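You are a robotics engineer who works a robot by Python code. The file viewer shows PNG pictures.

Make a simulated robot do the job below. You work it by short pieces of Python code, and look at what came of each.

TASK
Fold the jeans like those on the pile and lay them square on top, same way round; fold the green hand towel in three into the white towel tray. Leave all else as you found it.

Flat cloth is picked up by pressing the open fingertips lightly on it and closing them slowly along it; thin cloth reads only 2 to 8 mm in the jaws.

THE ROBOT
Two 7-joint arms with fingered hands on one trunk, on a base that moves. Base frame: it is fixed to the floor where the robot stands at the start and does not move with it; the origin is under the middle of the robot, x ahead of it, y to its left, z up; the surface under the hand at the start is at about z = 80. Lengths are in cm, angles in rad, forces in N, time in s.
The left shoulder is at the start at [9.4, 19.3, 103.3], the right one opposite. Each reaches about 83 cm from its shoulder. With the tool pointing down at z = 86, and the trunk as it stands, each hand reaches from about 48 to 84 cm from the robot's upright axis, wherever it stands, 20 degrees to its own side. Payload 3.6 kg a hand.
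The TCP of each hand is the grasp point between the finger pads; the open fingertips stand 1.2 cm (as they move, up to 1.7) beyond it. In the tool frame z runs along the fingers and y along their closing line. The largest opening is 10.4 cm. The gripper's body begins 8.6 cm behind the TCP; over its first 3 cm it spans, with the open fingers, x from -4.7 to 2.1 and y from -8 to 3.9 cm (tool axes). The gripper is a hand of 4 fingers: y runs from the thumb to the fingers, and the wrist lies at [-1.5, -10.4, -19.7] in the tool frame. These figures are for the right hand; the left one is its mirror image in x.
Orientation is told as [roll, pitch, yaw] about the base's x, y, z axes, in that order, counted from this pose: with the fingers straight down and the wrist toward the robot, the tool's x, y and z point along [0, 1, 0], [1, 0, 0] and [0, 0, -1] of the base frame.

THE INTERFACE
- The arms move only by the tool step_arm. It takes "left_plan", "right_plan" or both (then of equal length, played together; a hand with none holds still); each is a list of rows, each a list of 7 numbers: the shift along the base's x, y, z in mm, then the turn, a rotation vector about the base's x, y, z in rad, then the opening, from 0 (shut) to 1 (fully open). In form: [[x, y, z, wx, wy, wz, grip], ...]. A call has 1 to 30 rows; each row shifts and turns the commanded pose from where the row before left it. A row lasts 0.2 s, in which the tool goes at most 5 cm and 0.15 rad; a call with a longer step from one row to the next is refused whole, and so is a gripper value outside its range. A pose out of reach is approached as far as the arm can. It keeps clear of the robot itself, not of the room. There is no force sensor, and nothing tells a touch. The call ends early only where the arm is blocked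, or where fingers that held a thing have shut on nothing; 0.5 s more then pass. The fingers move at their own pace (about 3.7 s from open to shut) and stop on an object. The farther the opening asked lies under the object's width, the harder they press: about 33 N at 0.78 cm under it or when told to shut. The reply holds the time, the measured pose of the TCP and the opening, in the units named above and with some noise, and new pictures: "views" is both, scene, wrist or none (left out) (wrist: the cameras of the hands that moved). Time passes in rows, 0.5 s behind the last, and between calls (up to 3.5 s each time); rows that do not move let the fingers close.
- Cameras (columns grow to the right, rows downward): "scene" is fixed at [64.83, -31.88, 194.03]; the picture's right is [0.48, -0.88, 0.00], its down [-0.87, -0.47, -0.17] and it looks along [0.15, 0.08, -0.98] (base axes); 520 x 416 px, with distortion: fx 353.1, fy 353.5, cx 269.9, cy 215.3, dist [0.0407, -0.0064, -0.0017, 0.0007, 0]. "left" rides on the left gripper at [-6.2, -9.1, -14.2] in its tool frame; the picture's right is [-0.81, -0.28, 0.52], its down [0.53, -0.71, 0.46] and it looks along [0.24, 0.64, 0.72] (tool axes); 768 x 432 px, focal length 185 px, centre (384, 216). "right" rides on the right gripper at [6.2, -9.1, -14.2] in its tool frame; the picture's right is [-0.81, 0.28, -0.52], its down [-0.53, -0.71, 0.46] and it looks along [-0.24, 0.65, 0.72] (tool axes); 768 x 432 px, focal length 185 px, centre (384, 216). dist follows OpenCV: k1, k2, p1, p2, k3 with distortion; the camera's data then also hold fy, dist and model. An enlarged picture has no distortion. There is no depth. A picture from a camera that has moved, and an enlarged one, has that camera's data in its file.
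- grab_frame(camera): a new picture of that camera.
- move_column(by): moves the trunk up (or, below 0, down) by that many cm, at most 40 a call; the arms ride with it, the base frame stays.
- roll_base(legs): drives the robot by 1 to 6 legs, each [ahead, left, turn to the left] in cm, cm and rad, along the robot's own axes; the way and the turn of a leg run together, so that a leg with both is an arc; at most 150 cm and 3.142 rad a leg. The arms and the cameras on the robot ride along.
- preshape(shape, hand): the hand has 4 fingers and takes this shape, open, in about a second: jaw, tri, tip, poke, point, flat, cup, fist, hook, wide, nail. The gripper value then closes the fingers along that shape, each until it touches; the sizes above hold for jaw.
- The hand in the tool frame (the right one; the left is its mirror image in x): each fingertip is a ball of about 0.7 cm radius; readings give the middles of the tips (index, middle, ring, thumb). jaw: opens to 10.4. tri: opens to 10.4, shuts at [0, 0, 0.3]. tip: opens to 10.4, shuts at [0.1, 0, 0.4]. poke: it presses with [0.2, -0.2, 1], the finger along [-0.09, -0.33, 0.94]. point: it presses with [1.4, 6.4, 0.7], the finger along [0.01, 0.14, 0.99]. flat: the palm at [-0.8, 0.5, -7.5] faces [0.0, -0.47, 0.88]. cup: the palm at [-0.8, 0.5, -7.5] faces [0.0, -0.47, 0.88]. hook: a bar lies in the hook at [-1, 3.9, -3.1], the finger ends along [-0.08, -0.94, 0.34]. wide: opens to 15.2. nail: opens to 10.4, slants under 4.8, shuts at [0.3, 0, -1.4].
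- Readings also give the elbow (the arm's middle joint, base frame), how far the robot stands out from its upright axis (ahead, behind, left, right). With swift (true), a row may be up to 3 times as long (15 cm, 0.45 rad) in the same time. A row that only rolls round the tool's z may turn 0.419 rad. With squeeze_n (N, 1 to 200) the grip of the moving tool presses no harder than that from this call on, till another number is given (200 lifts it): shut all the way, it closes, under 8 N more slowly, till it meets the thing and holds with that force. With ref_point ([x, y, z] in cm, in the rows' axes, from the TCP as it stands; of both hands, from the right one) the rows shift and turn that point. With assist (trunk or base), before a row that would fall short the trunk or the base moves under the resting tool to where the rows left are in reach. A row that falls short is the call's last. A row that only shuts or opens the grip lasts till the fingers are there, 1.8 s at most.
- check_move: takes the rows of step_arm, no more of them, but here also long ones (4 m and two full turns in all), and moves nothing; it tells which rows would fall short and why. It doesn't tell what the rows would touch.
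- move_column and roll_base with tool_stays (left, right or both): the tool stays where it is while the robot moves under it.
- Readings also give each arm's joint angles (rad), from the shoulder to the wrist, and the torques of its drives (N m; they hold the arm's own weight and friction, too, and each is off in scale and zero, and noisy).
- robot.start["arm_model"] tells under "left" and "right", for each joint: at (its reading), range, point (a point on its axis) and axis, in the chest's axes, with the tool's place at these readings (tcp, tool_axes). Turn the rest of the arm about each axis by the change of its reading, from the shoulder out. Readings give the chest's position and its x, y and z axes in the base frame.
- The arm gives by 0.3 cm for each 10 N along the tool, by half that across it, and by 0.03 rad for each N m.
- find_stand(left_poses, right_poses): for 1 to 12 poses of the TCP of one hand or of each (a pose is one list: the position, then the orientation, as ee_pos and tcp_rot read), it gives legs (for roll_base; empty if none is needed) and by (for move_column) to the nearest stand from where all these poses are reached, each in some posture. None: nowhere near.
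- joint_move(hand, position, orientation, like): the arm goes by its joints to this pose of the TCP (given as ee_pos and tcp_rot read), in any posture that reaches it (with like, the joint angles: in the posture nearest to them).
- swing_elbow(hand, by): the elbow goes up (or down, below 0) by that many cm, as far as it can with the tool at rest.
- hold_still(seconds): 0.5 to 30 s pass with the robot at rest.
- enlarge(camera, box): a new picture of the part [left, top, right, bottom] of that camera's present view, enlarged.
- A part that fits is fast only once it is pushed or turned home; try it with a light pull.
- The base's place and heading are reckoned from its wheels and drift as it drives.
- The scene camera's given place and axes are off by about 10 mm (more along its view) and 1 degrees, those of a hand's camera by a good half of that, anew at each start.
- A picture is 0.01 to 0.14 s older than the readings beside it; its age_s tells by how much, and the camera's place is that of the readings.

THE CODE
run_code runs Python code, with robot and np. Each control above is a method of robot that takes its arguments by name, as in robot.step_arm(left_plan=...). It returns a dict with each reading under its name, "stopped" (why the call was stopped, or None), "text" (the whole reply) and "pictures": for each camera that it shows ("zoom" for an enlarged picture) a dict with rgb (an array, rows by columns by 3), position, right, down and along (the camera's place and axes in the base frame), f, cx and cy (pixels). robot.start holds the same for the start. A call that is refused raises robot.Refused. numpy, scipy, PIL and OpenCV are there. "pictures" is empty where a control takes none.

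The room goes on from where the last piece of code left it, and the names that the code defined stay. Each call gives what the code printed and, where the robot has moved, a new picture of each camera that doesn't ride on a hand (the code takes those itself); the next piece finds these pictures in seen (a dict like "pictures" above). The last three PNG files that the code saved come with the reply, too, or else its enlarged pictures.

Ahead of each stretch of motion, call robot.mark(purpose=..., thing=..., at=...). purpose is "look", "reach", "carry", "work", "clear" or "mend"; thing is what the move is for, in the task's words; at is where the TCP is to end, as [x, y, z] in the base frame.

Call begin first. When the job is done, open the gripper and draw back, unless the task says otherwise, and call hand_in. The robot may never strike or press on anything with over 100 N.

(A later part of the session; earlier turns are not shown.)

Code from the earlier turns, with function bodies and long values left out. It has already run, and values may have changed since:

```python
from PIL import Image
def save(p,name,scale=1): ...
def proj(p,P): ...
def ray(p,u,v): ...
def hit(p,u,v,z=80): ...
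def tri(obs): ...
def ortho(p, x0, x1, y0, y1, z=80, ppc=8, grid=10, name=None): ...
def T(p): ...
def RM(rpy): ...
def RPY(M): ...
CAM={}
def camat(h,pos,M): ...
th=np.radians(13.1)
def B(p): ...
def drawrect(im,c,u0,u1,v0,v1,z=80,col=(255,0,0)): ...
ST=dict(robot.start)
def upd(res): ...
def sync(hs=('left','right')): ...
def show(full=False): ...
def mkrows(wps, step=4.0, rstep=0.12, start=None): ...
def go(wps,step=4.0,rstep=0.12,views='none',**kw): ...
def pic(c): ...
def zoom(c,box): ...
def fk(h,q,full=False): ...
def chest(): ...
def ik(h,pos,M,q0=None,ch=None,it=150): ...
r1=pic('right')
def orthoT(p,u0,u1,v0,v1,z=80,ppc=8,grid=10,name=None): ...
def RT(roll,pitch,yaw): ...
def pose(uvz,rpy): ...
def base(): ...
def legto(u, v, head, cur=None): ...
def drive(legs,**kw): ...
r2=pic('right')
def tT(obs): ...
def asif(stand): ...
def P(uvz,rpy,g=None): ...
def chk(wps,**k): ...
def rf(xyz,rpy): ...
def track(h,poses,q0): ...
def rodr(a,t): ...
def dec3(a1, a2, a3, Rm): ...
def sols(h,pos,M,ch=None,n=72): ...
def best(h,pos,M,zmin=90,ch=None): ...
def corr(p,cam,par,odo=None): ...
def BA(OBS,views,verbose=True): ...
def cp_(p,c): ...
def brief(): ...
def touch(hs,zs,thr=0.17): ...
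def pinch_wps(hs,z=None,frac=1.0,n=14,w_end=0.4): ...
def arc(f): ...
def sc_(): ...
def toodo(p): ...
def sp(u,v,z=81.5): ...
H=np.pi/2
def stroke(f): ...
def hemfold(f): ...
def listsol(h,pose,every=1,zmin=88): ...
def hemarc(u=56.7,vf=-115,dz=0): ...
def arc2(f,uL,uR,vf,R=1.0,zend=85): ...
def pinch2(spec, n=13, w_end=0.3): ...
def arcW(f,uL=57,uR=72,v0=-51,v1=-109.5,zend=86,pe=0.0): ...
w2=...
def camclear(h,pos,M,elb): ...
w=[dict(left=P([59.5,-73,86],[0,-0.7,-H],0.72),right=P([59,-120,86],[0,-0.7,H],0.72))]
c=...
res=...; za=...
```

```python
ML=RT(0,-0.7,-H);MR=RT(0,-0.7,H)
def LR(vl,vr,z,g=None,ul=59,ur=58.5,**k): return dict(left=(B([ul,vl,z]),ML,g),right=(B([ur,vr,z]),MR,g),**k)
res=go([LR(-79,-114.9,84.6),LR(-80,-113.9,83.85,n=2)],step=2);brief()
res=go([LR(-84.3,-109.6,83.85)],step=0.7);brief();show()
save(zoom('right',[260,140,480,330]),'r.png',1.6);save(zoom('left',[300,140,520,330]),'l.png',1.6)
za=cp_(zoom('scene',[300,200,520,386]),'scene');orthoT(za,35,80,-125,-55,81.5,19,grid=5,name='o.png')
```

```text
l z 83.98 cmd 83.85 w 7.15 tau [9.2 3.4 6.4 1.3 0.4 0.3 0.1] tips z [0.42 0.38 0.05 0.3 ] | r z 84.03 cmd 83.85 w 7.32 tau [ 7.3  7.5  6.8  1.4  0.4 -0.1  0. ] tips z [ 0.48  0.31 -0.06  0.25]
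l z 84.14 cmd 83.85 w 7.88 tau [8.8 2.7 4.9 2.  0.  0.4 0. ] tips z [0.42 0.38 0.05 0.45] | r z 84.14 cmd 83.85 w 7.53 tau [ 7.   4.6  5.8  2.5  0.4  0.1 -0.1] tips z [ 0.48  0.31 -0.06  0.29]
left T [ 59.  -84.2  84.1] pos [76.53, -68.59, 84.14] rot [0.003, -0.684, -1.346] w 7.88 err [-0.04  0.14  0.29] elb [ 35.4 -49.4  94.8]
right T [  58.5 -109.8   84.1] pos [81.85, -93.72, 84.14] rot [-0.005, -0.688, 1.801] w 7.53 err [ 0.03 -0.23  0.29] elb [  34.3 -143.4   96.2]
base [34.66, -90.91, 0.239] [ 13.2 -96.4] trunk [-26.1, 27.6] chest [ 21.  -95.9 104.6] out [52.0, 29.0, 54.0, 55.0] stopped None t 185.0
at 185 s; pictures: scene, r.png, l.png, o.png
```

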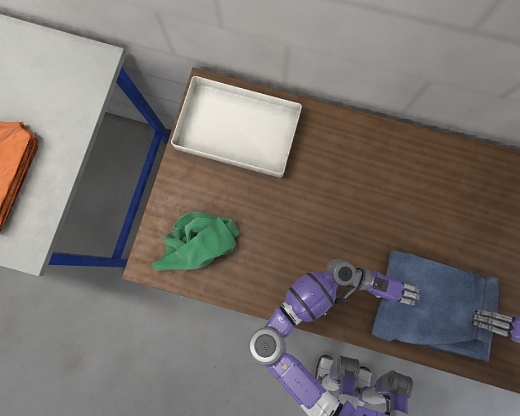

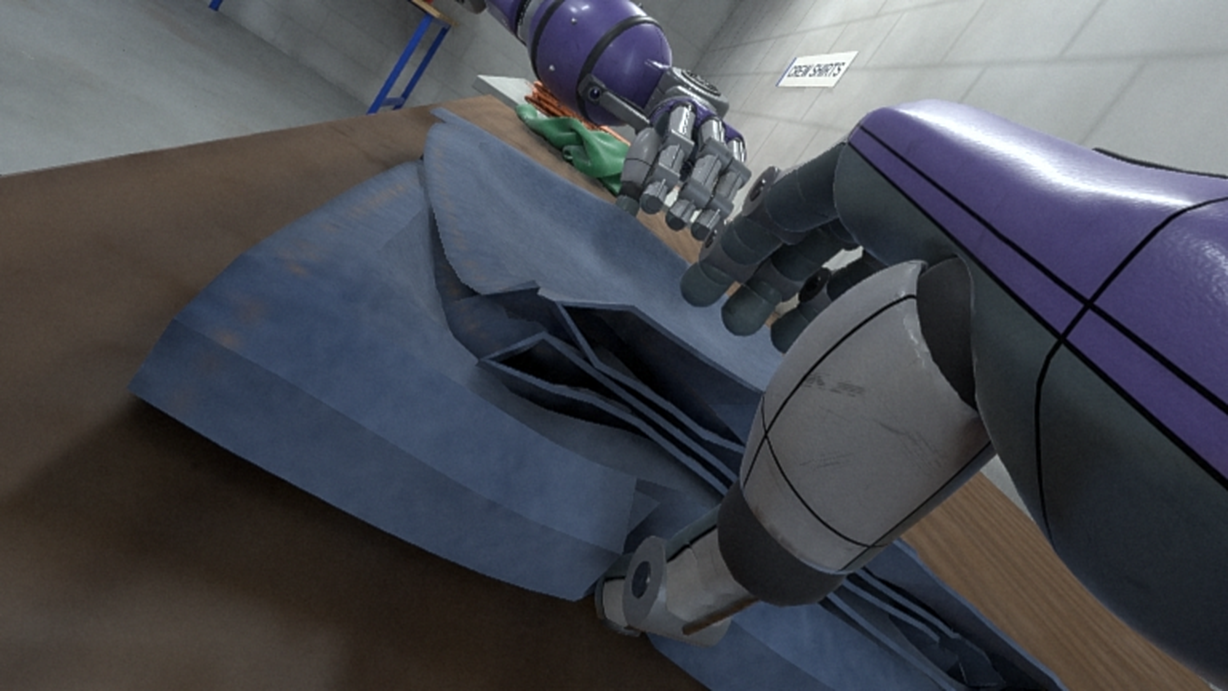

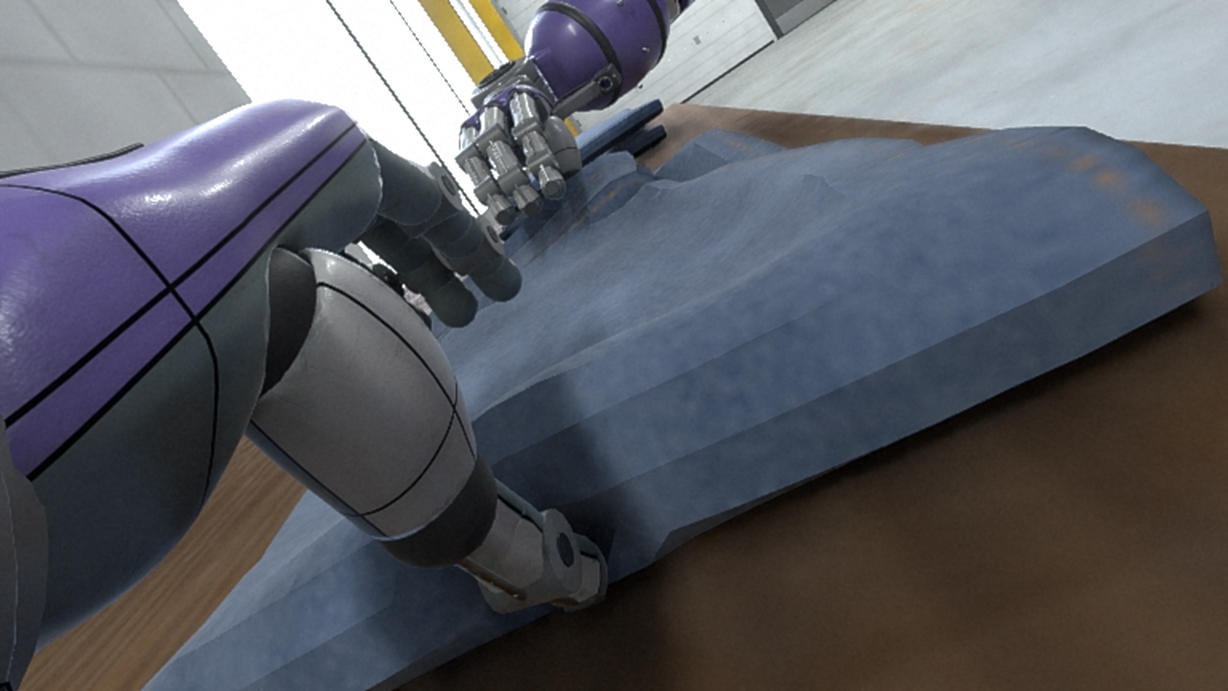

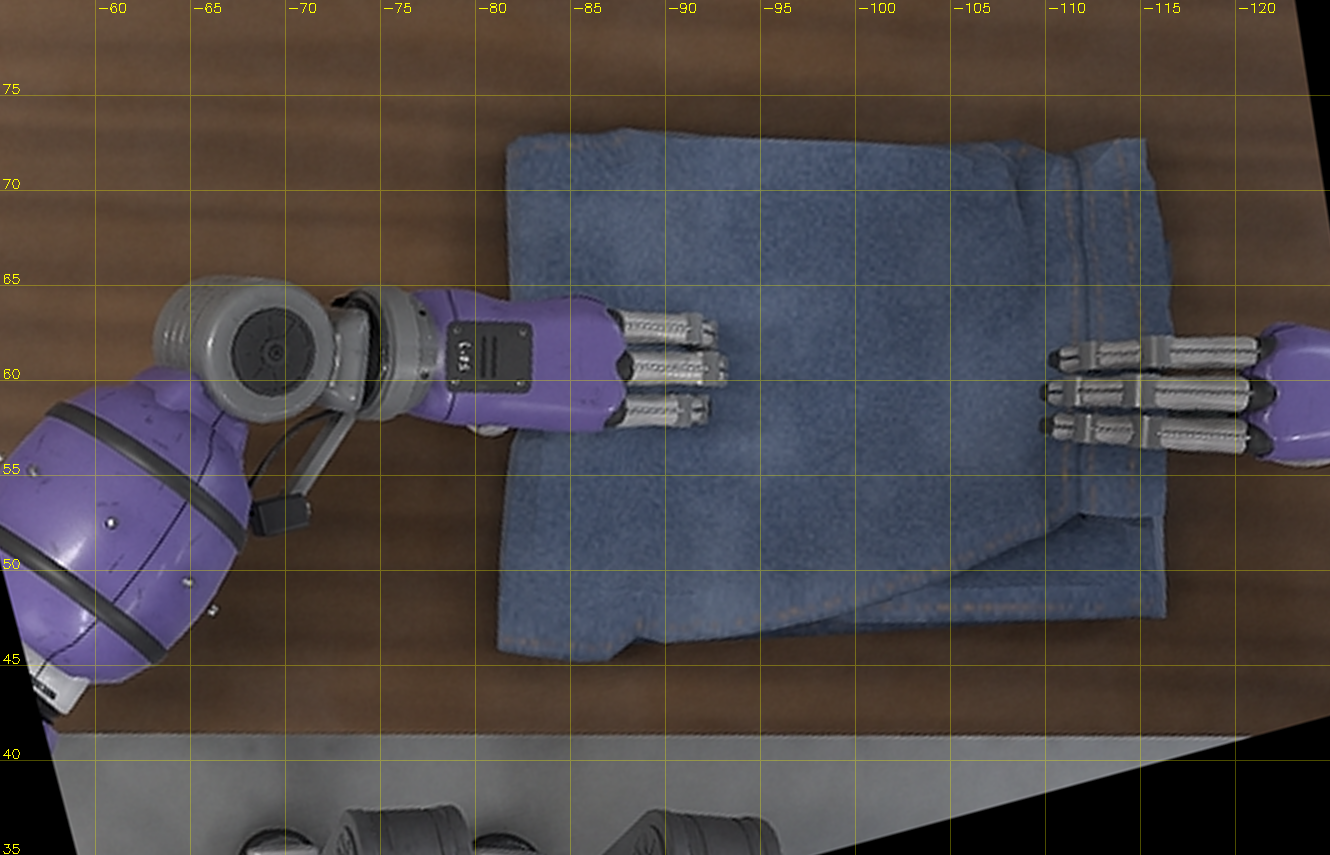

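```python
res=go([LR(-84.2,-109.7,82.45,0.2,n=12),LR(-84,-109.9,82.25,0.0,n=5),LR(-84,-109.9,82.25,0.0,n=2)]);brief();show()
print(ST['left_fingertips'],ST['right_fingertips'])
save(zoom('right',[260,140,480,330]),'r.png',1.6);save(zoom('left',[300,140,520,330]),'l.png',1.6)
za=cp_(zoom('scene',[300,200,520,386]),'scene');orthoT(za,35,80,-125,-55,82,19,grid=5,name='o.png')
```

```text
l z 82.37 cmd 82.25 w 1.24 tau [ 9.   4.8  6.1  0.2 -0.2 -0.8  0.2] tips z [0.38 0.37 0.1  0.  ] | r z 82.55 cmd 82.25 w 1.22 tau [ 6.9 11.   5.6 -0.4 -0.7 -0.3  0. ] tips z [ 0.55  0.49 -0.08  0.01]
left T [ 59.1 -84.2  82.4] pos [76.62, -68.57, 82.37] rot [0.007, -0.7, -1.349] w 1.24 err [ 0.12 -0.13  0.12] elb [ 35.4 -49.7  93.9]
right T [  58.4 -109.8   82.6] pos [81.8, -93.66, 82.55] rot [-0.003, -0.709, 1.806] w 1.22 err [-0.09  0.12  0.3 ] elb [  34.4 -143.1   95.3]
base [34.66, -90.91, 0.239] [ 13.2 -96.4] trunk [-26.1, 27.6] chest [ 21.  -95.9 104.6] out [52.0, 29.0, 54.0, 54.0] stopped None t 189.5
[[-0.92, 1.68, 0.38], [1.1, 1.52, 0.37], [2.74, 1.22, 0.1], [-0.51, -0.57, 0.0]] [[0.55, 1.85, 0.55], [-1.2, 1.61, 0.49], [-2.86, 1.37, -0.08], [0.15, -0.89, 0.01]]
at 190 s; pictures: scene, r.png, l.png, o.png
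```

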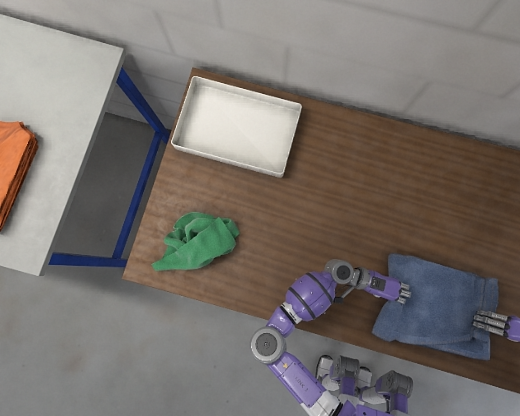

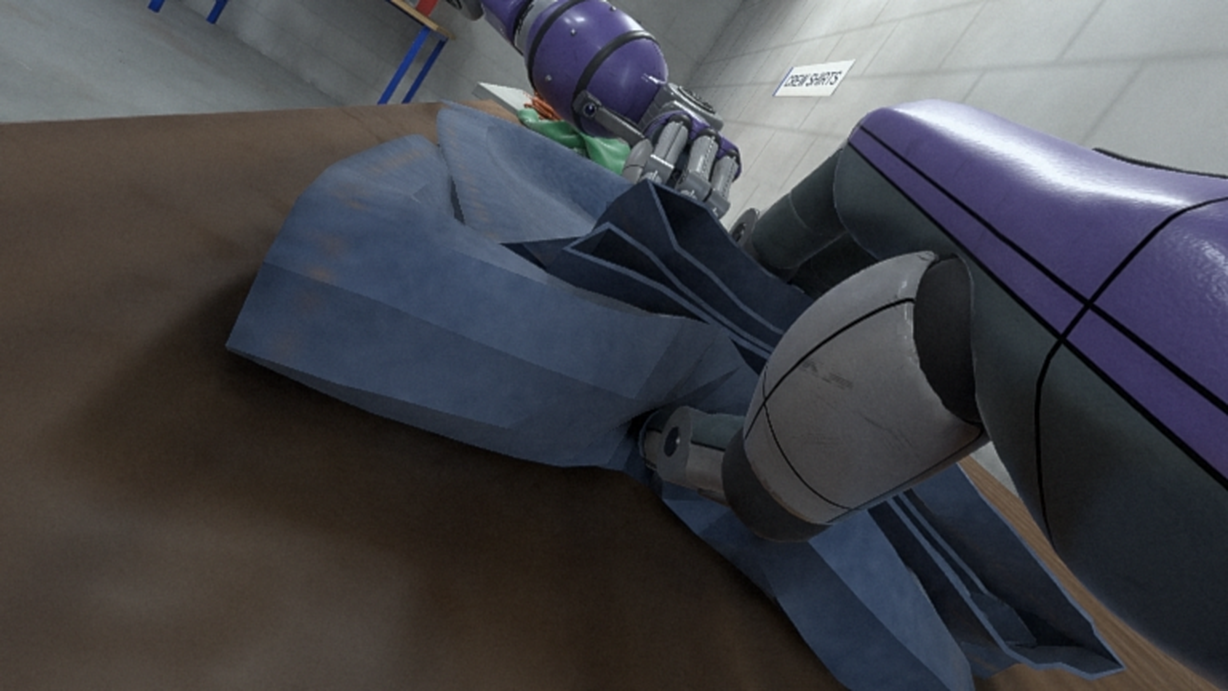

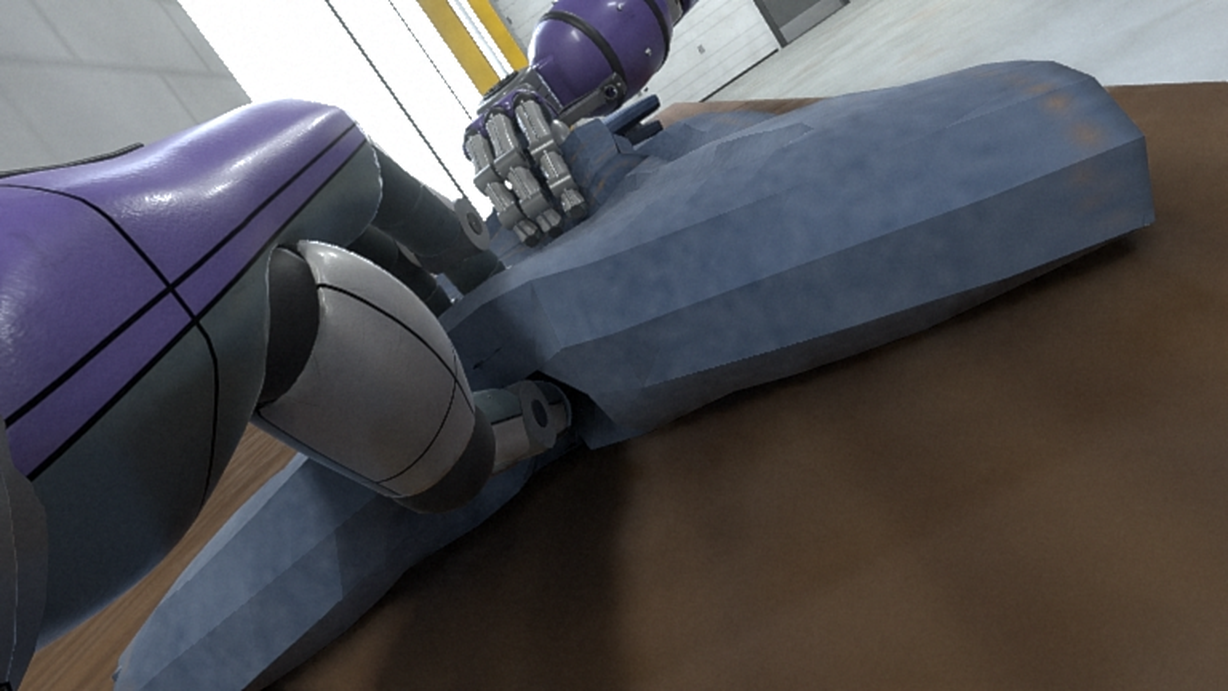

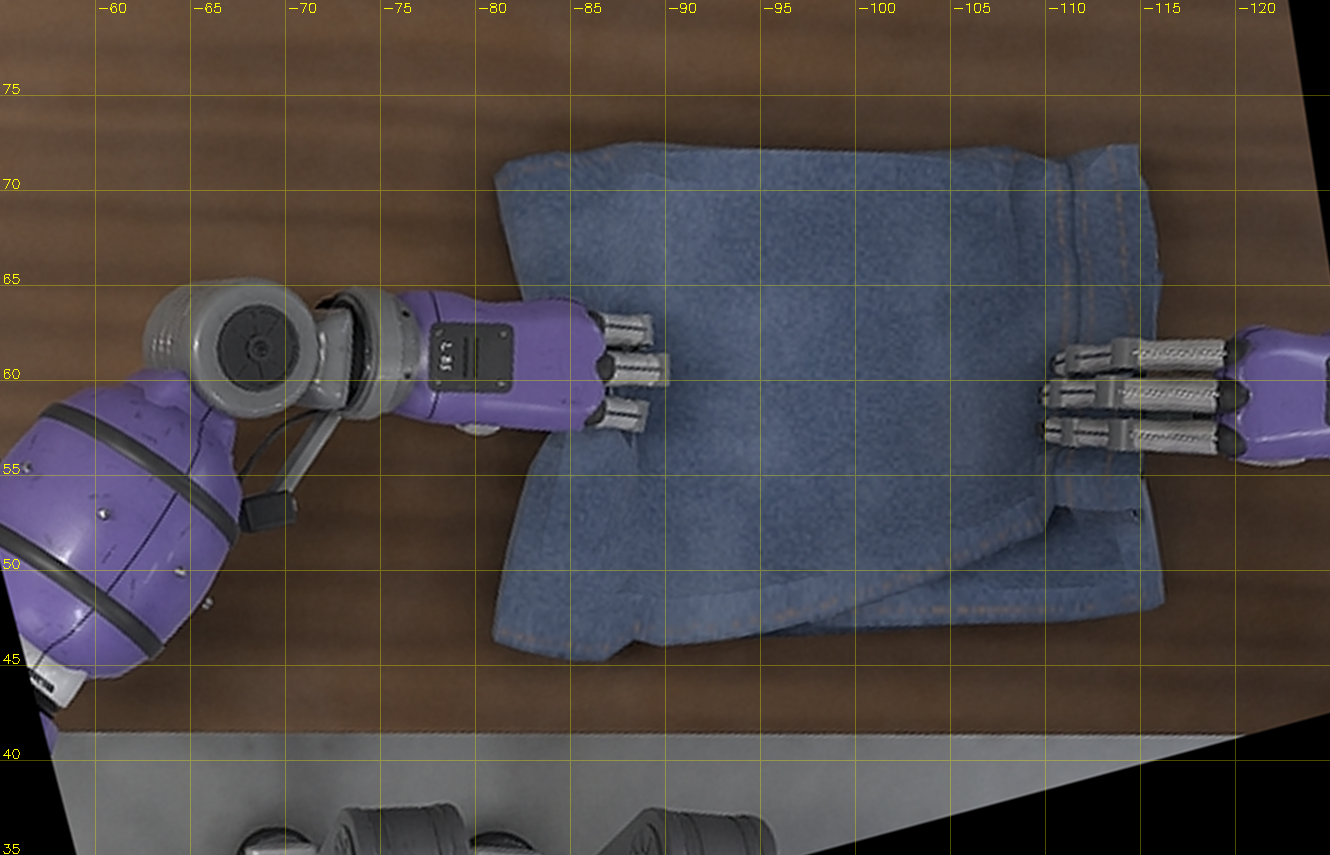

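```python
robot.mark(purpose='carry',thing='folded jeans',at=B([59,-188,87]).tolist())
res=go([LR(-84.2,-109.7,86),LR(-84.2,-109.7,94)],step=1.3);brief();show()
save(pic('right'),'r.png',1.6);save(pic('left'),'l.png',1.6)
za=cp_(zoom('scene',[300,200,520,386]),'scene');orthoT(za,35,80,-125,-55,92,19,grid=5,name='o.png')
```

```text
l z 93.69 cmd 94.00 w 0.79 tau [12.2  3.5 11.  -1.4  1.2  0.6  0.1] tips z [ 0.52  0.32 -0.11  0.06] | r z 93.67 cmd 94.00 w 0.93 tau [11.3  7.5 10.2 -0.8  1.2  0.3  0.1] tips z [0.52 0.51 0.04 0.01]
left T [ 59.  -84.4  93.7] pos [76.59, -68.81, 93.69] rot [0.002, -0.693, -1.349] w 0.79 err [ 0.04 -0.17 -0.31] elb [ 36.  -48.9  97.8]
right T [  58.4 -109.6   93.7] pos [81.69, -93.54, 93.67] rot [0.002, -0.698, 1.805] w 0.93 err [-0.15  0.05 -0.33] elb [  34.6 -143.8   98.8]
base [34.66, -90.91, 0.239] [ 13.2 -96.4] trunk [-26.1, 27.6] chest [ 21.1 -95.9 104.6] out [52.0, 29.0, 54.0, 55.0] stopped None t 192.0
at 192 s; pictures: scene, r.png, l.png, o.png
```

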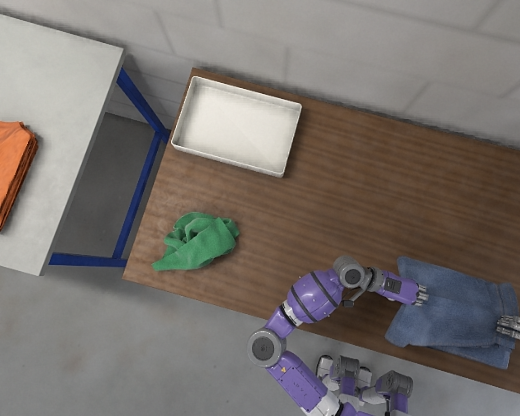

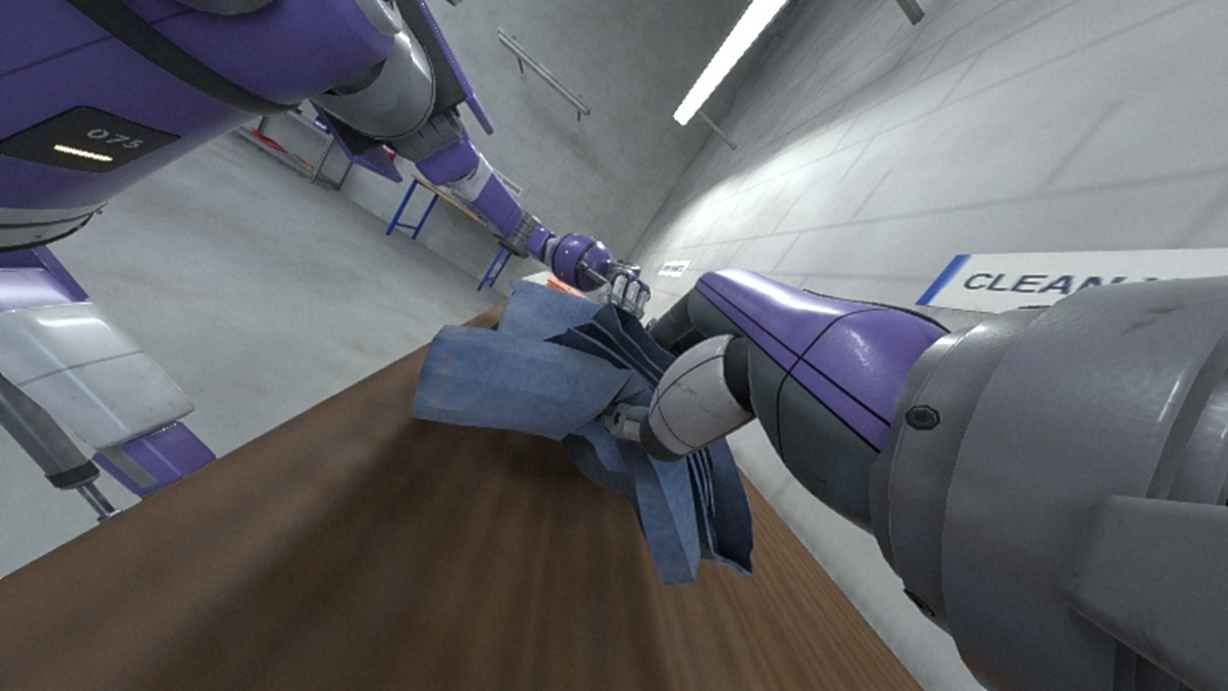

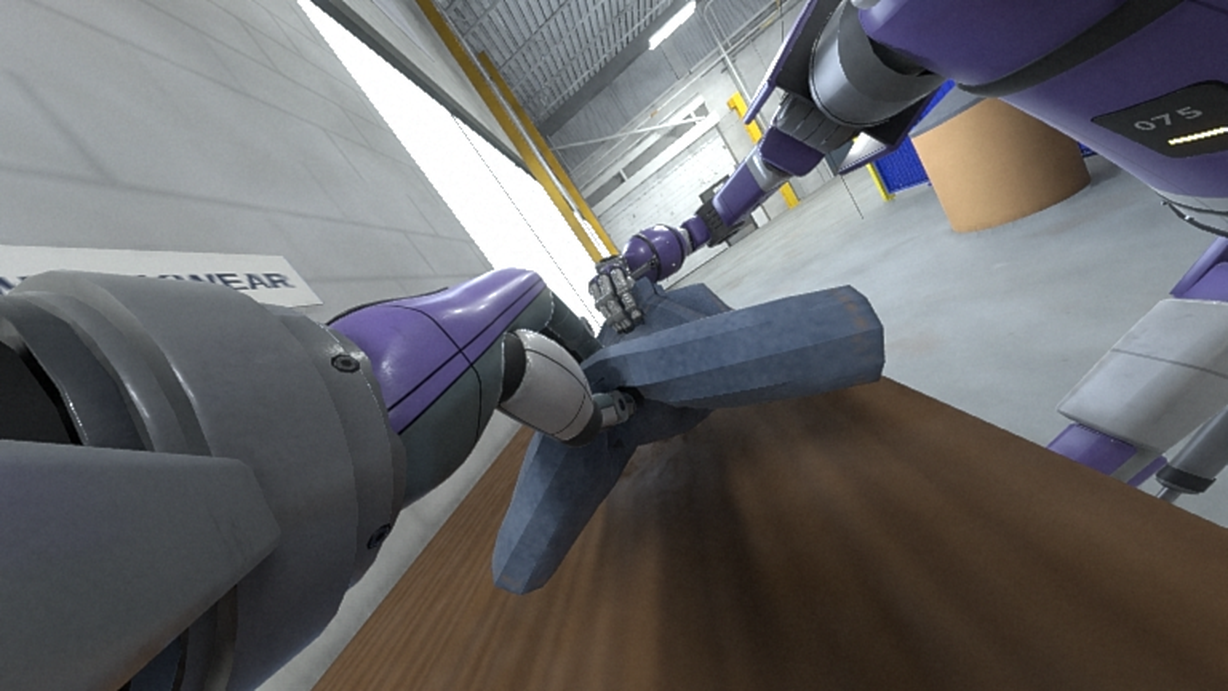

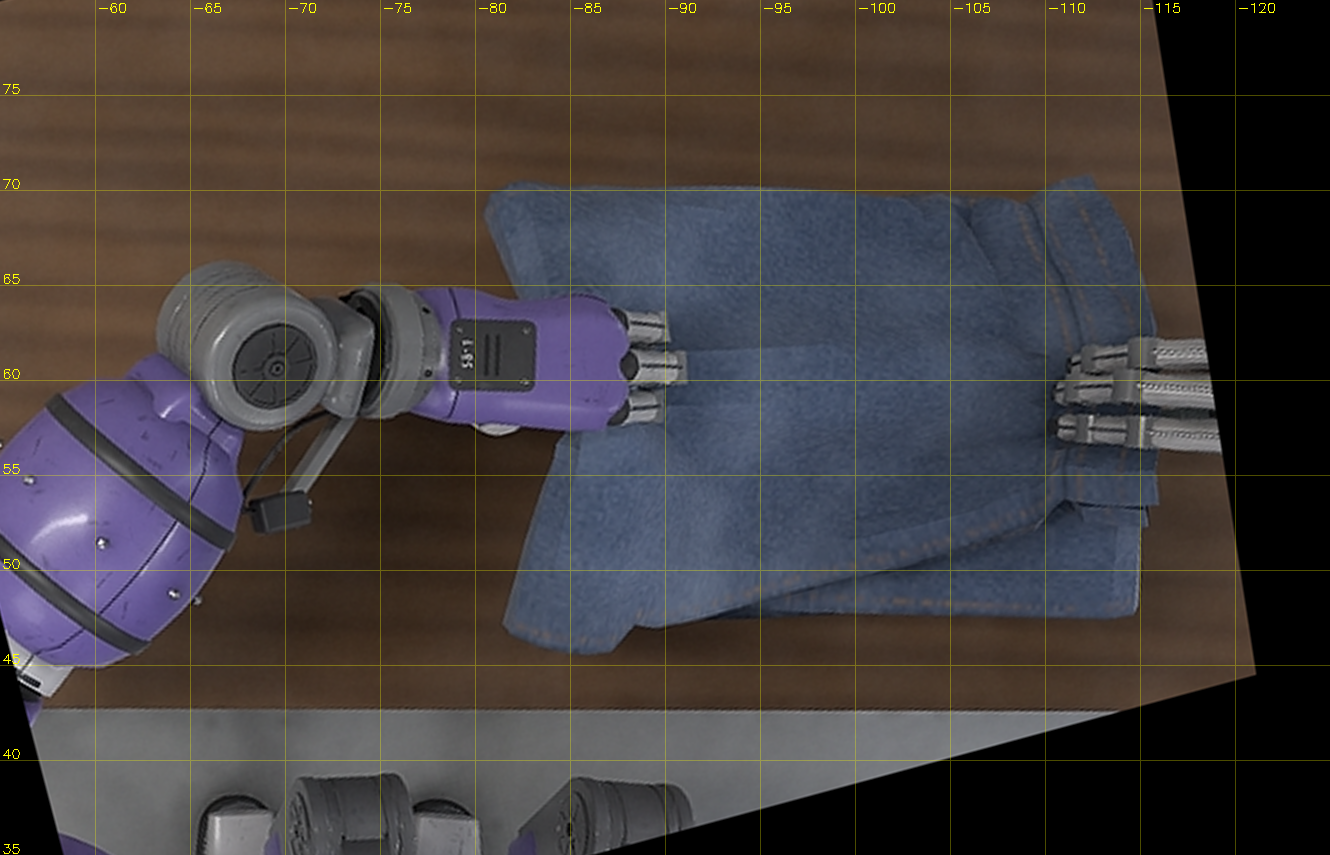

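```python
ll=cp_(pic('left'),'left');rr=cp_(pic('right'),'right')
def hitv(p,u,v,vv):
    d=ray(p,u,v);n=B([0,1,0]);t=(vv-n@p['position'])/(n@d);return T(p['position']+t*d)
print('low far-left',hitv(ll,522/1.6,593/1.6,-80),'near-left',hitv(ll,882/1.6,380/1.6,-80),'far-right',hitv(rr,680/1.6,584/1.6,-113),'near-right',hitv(rr,414/1.6,415/1.6,-113))
print('drum foot',T(hit(r1,1003/2,706/2,0)),T(hit(r2,1040/2,735/2,0)),'drum top?',T(hit(r1,946/2,632/2,0)))
d=ray(r1,946/2,632/2);print(tT([(r1,946/2,632/2),(r2,984/2,783/2)]))
```

```text
low far-left [ 69.1 -80.   87.6] near-left [ 47.6 -80.   89.7] far-right [  66.4 -113.    87. ] near-right [  49.5 -113.    89.3]
drum foot [-174.1 -280.7   -0. ] [-206.4 -389.     0. ] drum top? [-133.8 -311.     0. ]
(array([-134.7, -312.3,   -0.7]), [0.02, 0.02])
at 192 s; pictures: none, as the robot has not moved
```

```python
def PK(cu,cv,z,ang,half=12.75,g=None,dz=0,**k):
    # packet grips about centre (table axes), ang = turn from the pick-up attitude
    e=np.array([-np.sin(ang),np.cos(ang)]);n=np.array([np.cos(ang),np.sin(ang)]);c=np.array([cu,cv])
    a=c+half*e+0.25*n;b=c-half*e-0.25*n
    return dict(left=(B([*a,z]),RT(0,-0.7,-H+ang),g),right=(B([*b,z+dz]),RT(0,-0.7,H+ang),g),**k)
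res=go([PK(58.75,-96.95,96,0.04,n=3)]);brief()
x,y,h=base();b0=T([x,y])
res=upd(robot.roll_base(legs=[legto(b0[0]+0.6,b0[1]-74.8,h)]));sync();show();brief()
l9=pic('left');r9=pic('right');save(r9,'r.png',1.6);save(l9,'l.png',1.6)
```

```text
l z 95.76 cmd 96.00 w 0.79 tau [11.1  3.5 10.9 -1.7  1.1  0.7  0.2] tips z [ 0.52  0.32 -0.11  0.06] | r z 95.71 cmd 96.00 w 0.93 tau [11.7  7.3 10.1 -0.8  1.2  0.3  0.1] tips z [0.52 0.51 0.04 0.01]
left T [  58.4 -158.4   95.8] pos [92.77, -141.06, 95.75] rot [0.003, -0.702, -1.313] w 0.79 err [0. 0. 0.] elb [  35.2 -122.3   99. ]
right T [  58.7 -183.7   95.7] pos [98.8, -165.61, 95.69] rot [0.007, -0.698, 1.836] w 0.78 err [0. 0. 0.] elb [  35.7 -217.1   98.9]
base [51.21, -161.98, 0.228] [  13.2 -169.4] trunk [-26.0, 27.6] chest [  20.9 -169.8  104.5] out [53.0, 29.0, 55.0, 55.0] stopped None t 200.3
l z 95.75 cmd 95.75 w 0.79 tau [12.2  3.8 10.7 -2.2  1.1  0.7  0.2] tips z [ 0.52  0.32 -0.11  0.06] | r z 95.69 cmd 95.69 w 0.78 tau [11.6  7.4 10.2 -0.5  1.3  0.4  0.1] tips z [ 0.56  0.46 -0.16  0.18]
at 200 s; pictures: scene, r.png, l.png
```

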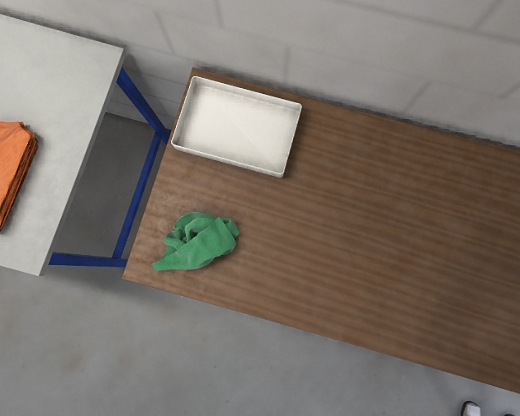

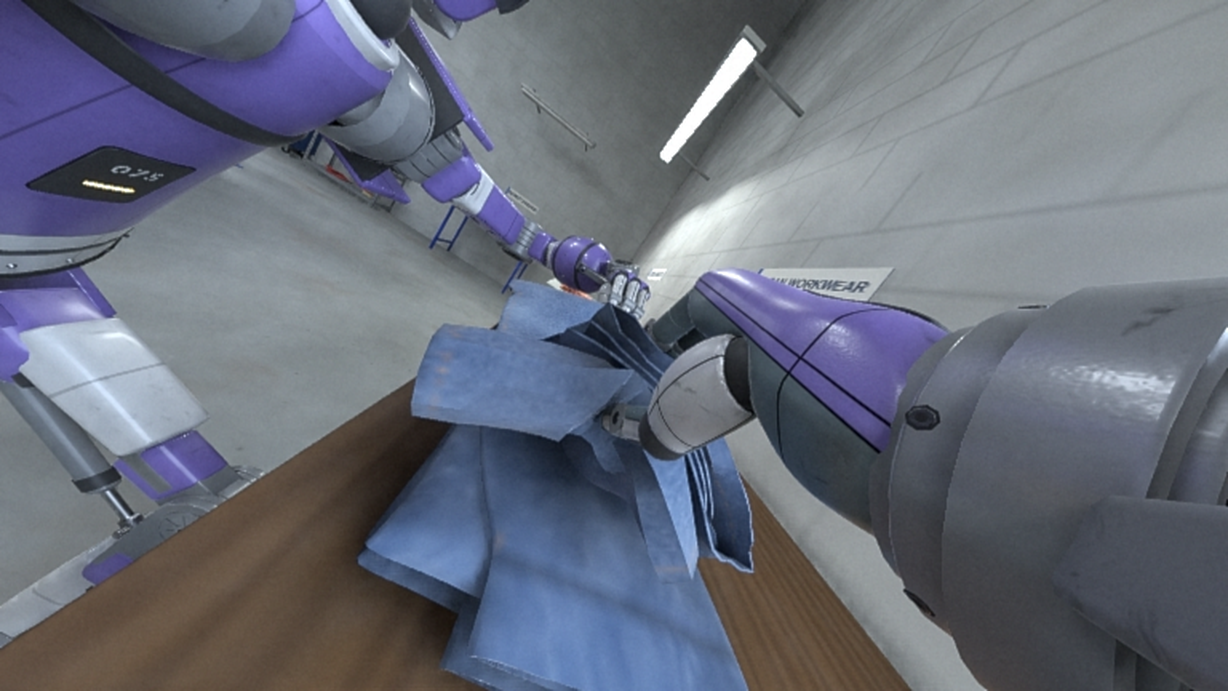

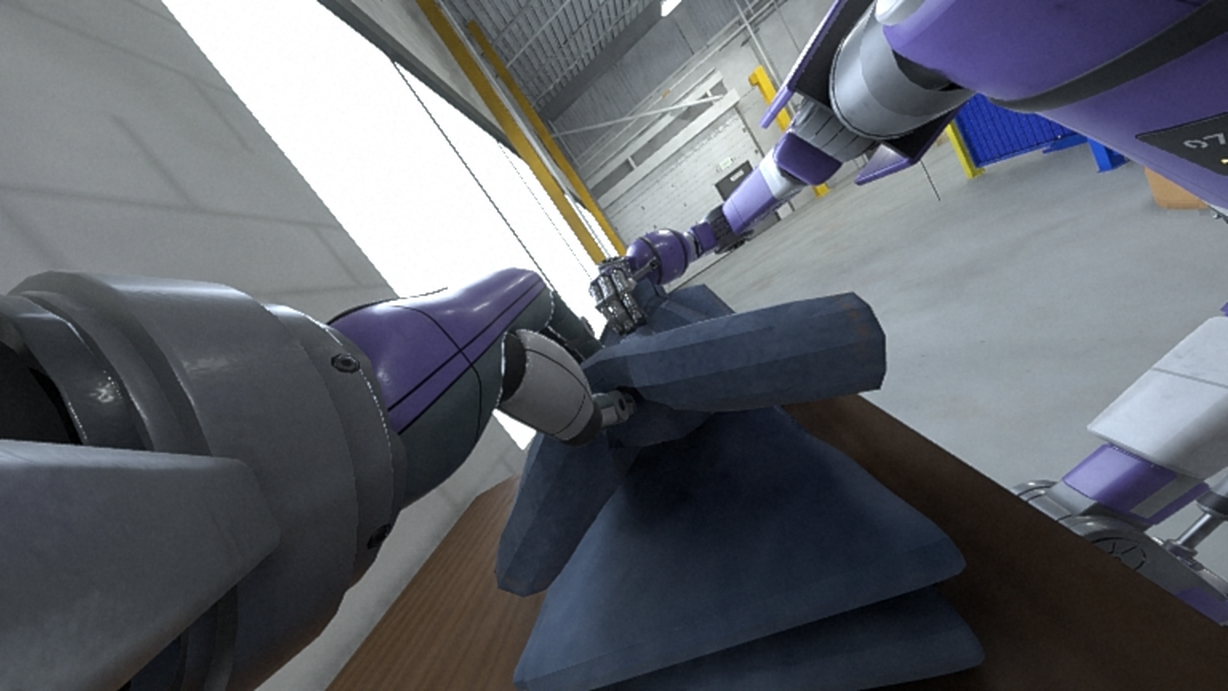

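```python
lc=cp_(l9,'left');rc=cp_(r9,'right')
print('top NL apex',T(hit(lc,965/1.6,565/1.6,83.7)),'top FL apex',T(hit(lc,515/1.6,680/1.6,83.7)),'low NL',T(hit(lc,983/1.6,657/1.6,81.2)))
print('NR fold',T(hit(rc,360/1.6,558/1.6,83.0)),'band near',T(hit(rc,443/1.6,668/1.6,83.6)))
print('table edge L',T(hit(lc,1220/1.6,635/1.6,80)),T(hit(lc,880/1.6,408/1.6,80)),'R',T(hit(rc,5/1.6,645/1.6,80)),T(hit(rc,400/1.6,388/1.6,80)))
print('held: NL',hitv(lc,886/1.6,365/1.6,-154.5),'FL',hitv(lc,500/1.6,580/1.6,-153.5))
a=orthoT(lc,38,80,-185,-145,84,16,grid=5);b=orthoT(rc,38,80,-200,-160,83.7,16,grid=5)
Image.fromarray(np.hstack([a,b])).save('o.png')
```

```text
top NL apex [  48.  -153.    83.7] top FL apex [  74.  -153.6   83.7] low NL [  49.4 -151.7   81.2]
NR fold [  51.  -187.1   83. ] band near [  56.7 -190.3   83.6]
table edge L [  43.  -151.7   80. ] [  43.  -167.8   80. ] R [  43.6 -191.    80. ] [  43.1 -169.1   80. ]
held: NL [  46.4 -154.5   92.2] FL [  68.7 -153.5   91.1]
at 200 s; pictures: o.png
```

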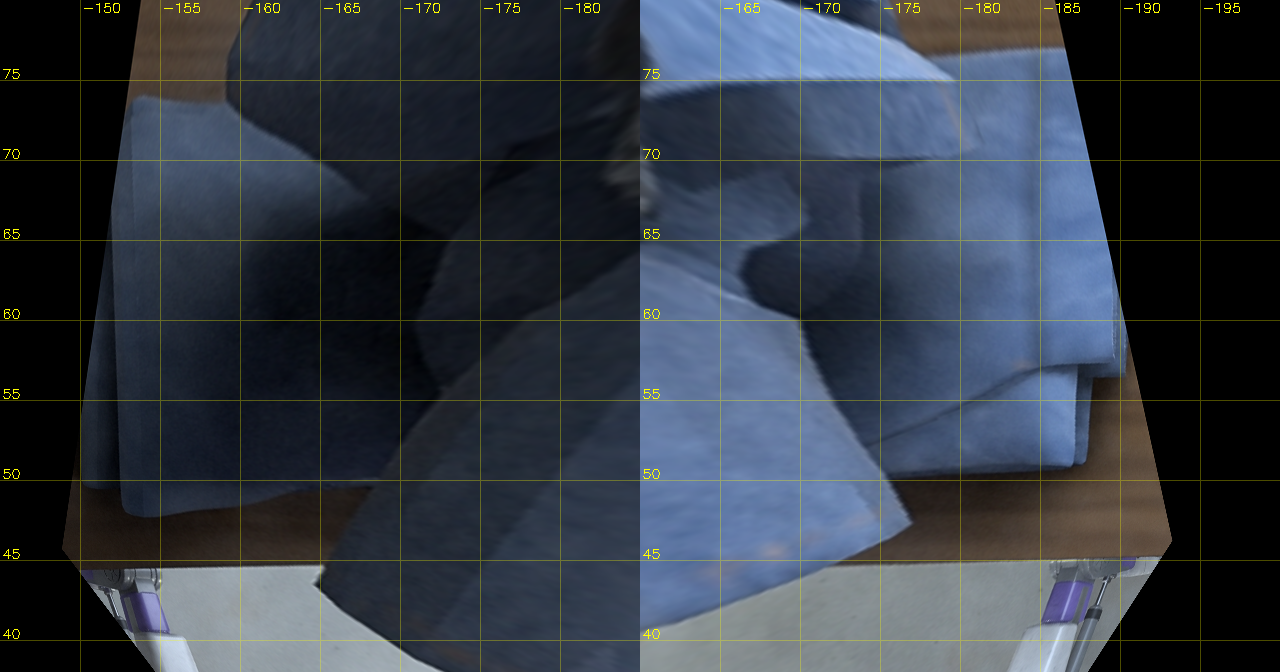

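```python
robot.mark(purpose='carry',thing='folded jeans',at=B([62,-183,86.6]).tolist())
w=[PK(61.6,-170.4,94.5,0.05),PK(61.6,-170.4,90,0.05,dz=-0.3),PK(61.6,-170.4,87.3,0.05,dz=-0.5)]
c=chk(w)
if 'every row' in c['text']:
    res=go(w,step=1.0);brief();show()
    l9=pic('left');r9=pic('right');save(r9,'r.png',1.6);save(l9,'l.png',1.6)
```

```text
every row is in reach
l z 87.95 cmd 87.30 w 0.79 tau [ 6.4  3.9  2.8 -2.  -1.3  0.   0. ] tips z [ 0.52  0.39 -0.15  0.06] | r z 87.98 cmd 86.80 w 0.81 tau [ 2.8  8.2 -0.2 -0.6 -3.6 -0.2 -0.2] tips z [0.55 0.48 0.   0.18]
left T [  61.1 -157.6   88. ] pos [95.18, -139.65, 87.95] rot [0.014, -0.71, -1.305] w 0.79 err [-0.17  0.03  0.65] elb [  36.1 -123.3   95.9]
right T [  61.9 -183.1   88. ] pos [101.77, -164.34, 87.98] rot [-0.014, -0.714, 1.861] w 0.81 err [-0.11 -0.01  1.18] elb [  37.9 -215.1   95.3]
base [51.2, -161.97, 0.228] [  13.2 -169.4] trunk [-26.0, 27.6] chest [  20.6 -169.8  104.5] out [56.0, 29.0, 54.0, 53.0] stopped None t 203.2
at 204 s; pictures: scene, r.png, l.png
```

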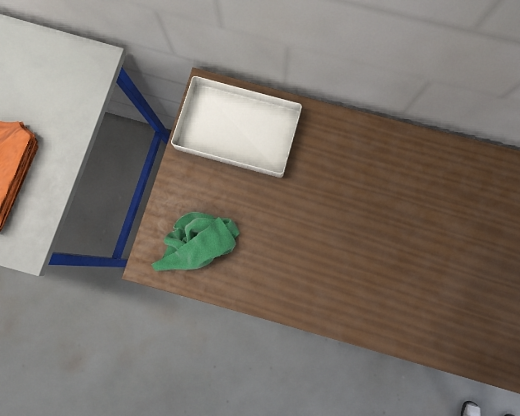

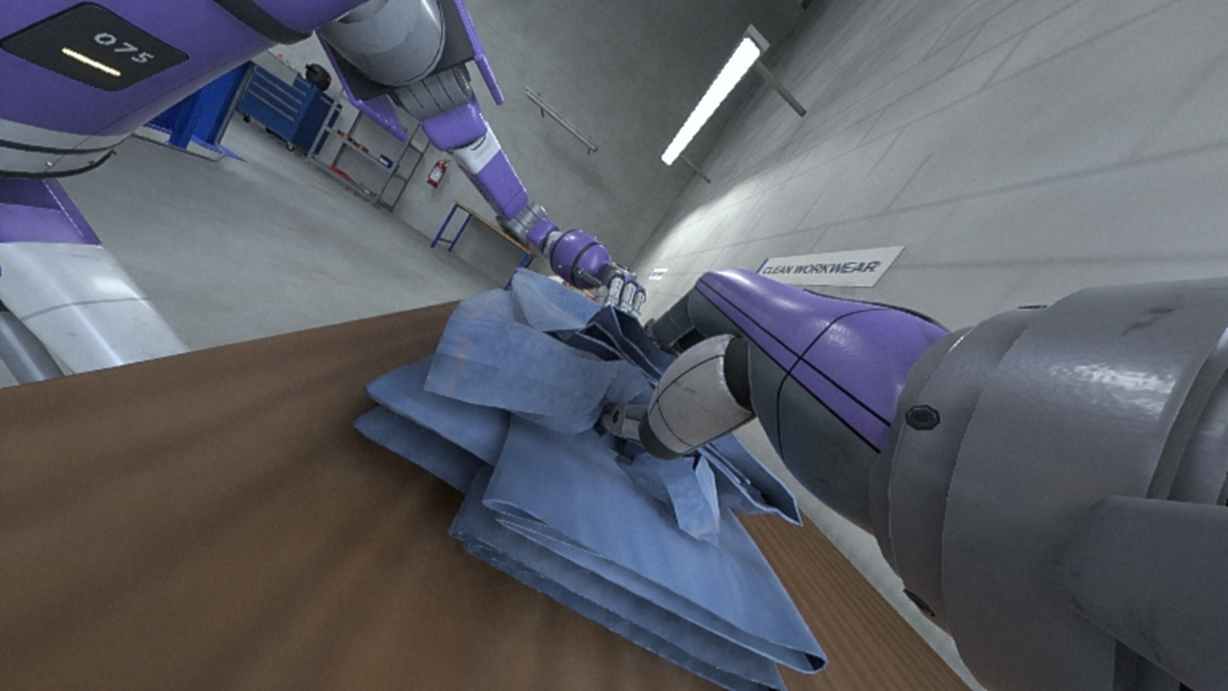

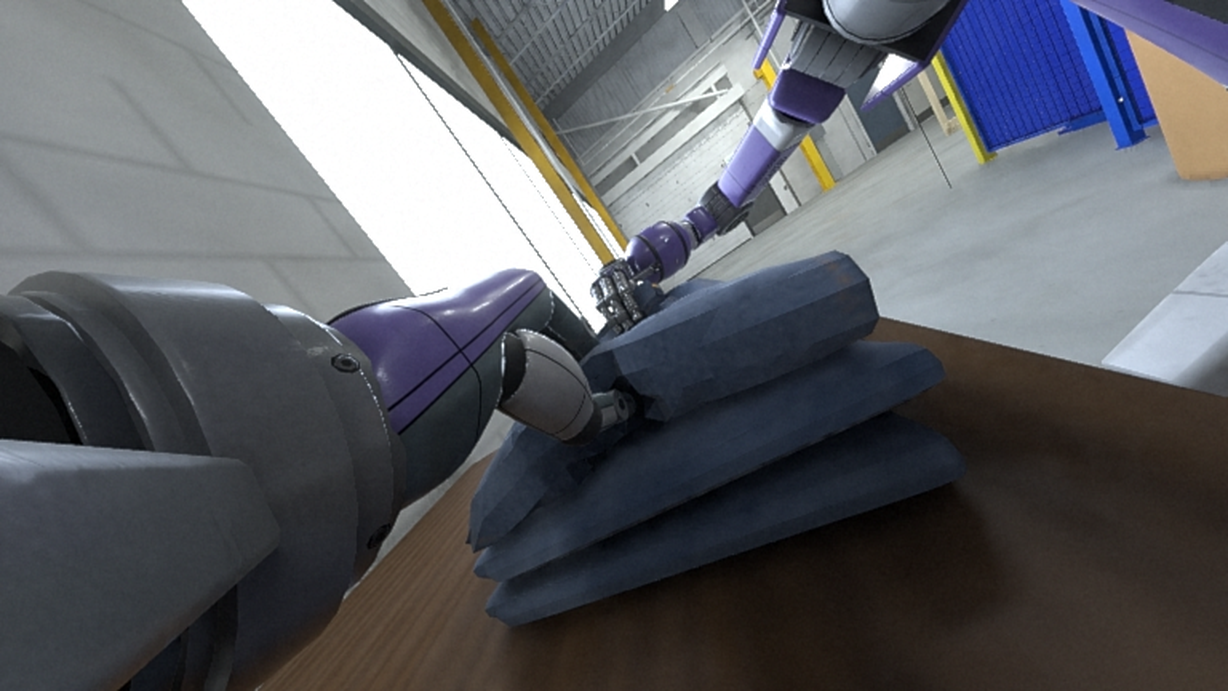

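```python
robot.mark(purpose='clear',thing='folded jeans',at=B([62,-197,99]).tolist())
w=[PK(61.6,-170.4,88.2,0.05,half=13.1,n=2),PK(61.6,-170.4,89.5,0.05,half=13.6,g=0.45,n=10),PK(61.6,-170.4,89.6,0.05,half=19,g=0.55,step=1.0),PK(61.6,-170.4,90.5,0.05,half=23,g=0.6,step=2)]
up=dict(left=P([58,-146,101],[0,-0.3,-H+0.1],0.6),right=P([60,-196,101],[0,-0.3,H-0.1],0.6),step=3)
c=chk(w+[up])
if 'every row' in c['text']:
    res=go(w+[up],step=1.0);brief();show()
    l9=pic('left');r9=pic('right');save(r9,'r.png',1.6);save(l9,'l.png',1.6)
    lc=cp_(l9,'left');rc=cp_(r9,'right')
    a=orthoT(lc,38,85,-195,-145,87.5,14,grid=5);b=orthoT(rc,38,85,-195,-145,87.5,14,grid=5)
    Image.fromarray(np.hstack([a,b])).save('o.png')
```

```text
every row is in reach
l z 101.02 cmd 101.00 w 6.21 tau [ 9.5  1.   9.1 -1.   0.8  0.9  0.2] tips z [0.46 0.4  0.   0.25] | r z 100.99 cmd 101.00 w 6.39 tau [ 9.8  2.2  8.4 -0.2  0.9  0.4 -0. ] tips z [ 0.37  0.39 -0.04  0.34]
left T [  58.  -145.9  101. ] pos [89.51, -128.94, 101.02] rot [0.0, -0.298, -1.243] w 6.21 err [-0.07  0.11  0.02] elb [  33.9 -121.3  103.2]
right T [  60. -196.  101.] pos [102.84, -177.33, 100.99] rot [0.002, -0.293, 1.7] w 6.39 err [-0.02 -0.03 -0.01] elb [  34.9 -217.8  103.4]
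base [51.2, -161.97, 0.228] [  13.2 -169.4] trunk [-26.0, 27.6] chest [  20.9 -169.8  104.4] out [52.0, 29.0, 55.0, 55.0] stopped None t 209.2
at 209 s; pictures: scene, r.png, l.png, o.png
```

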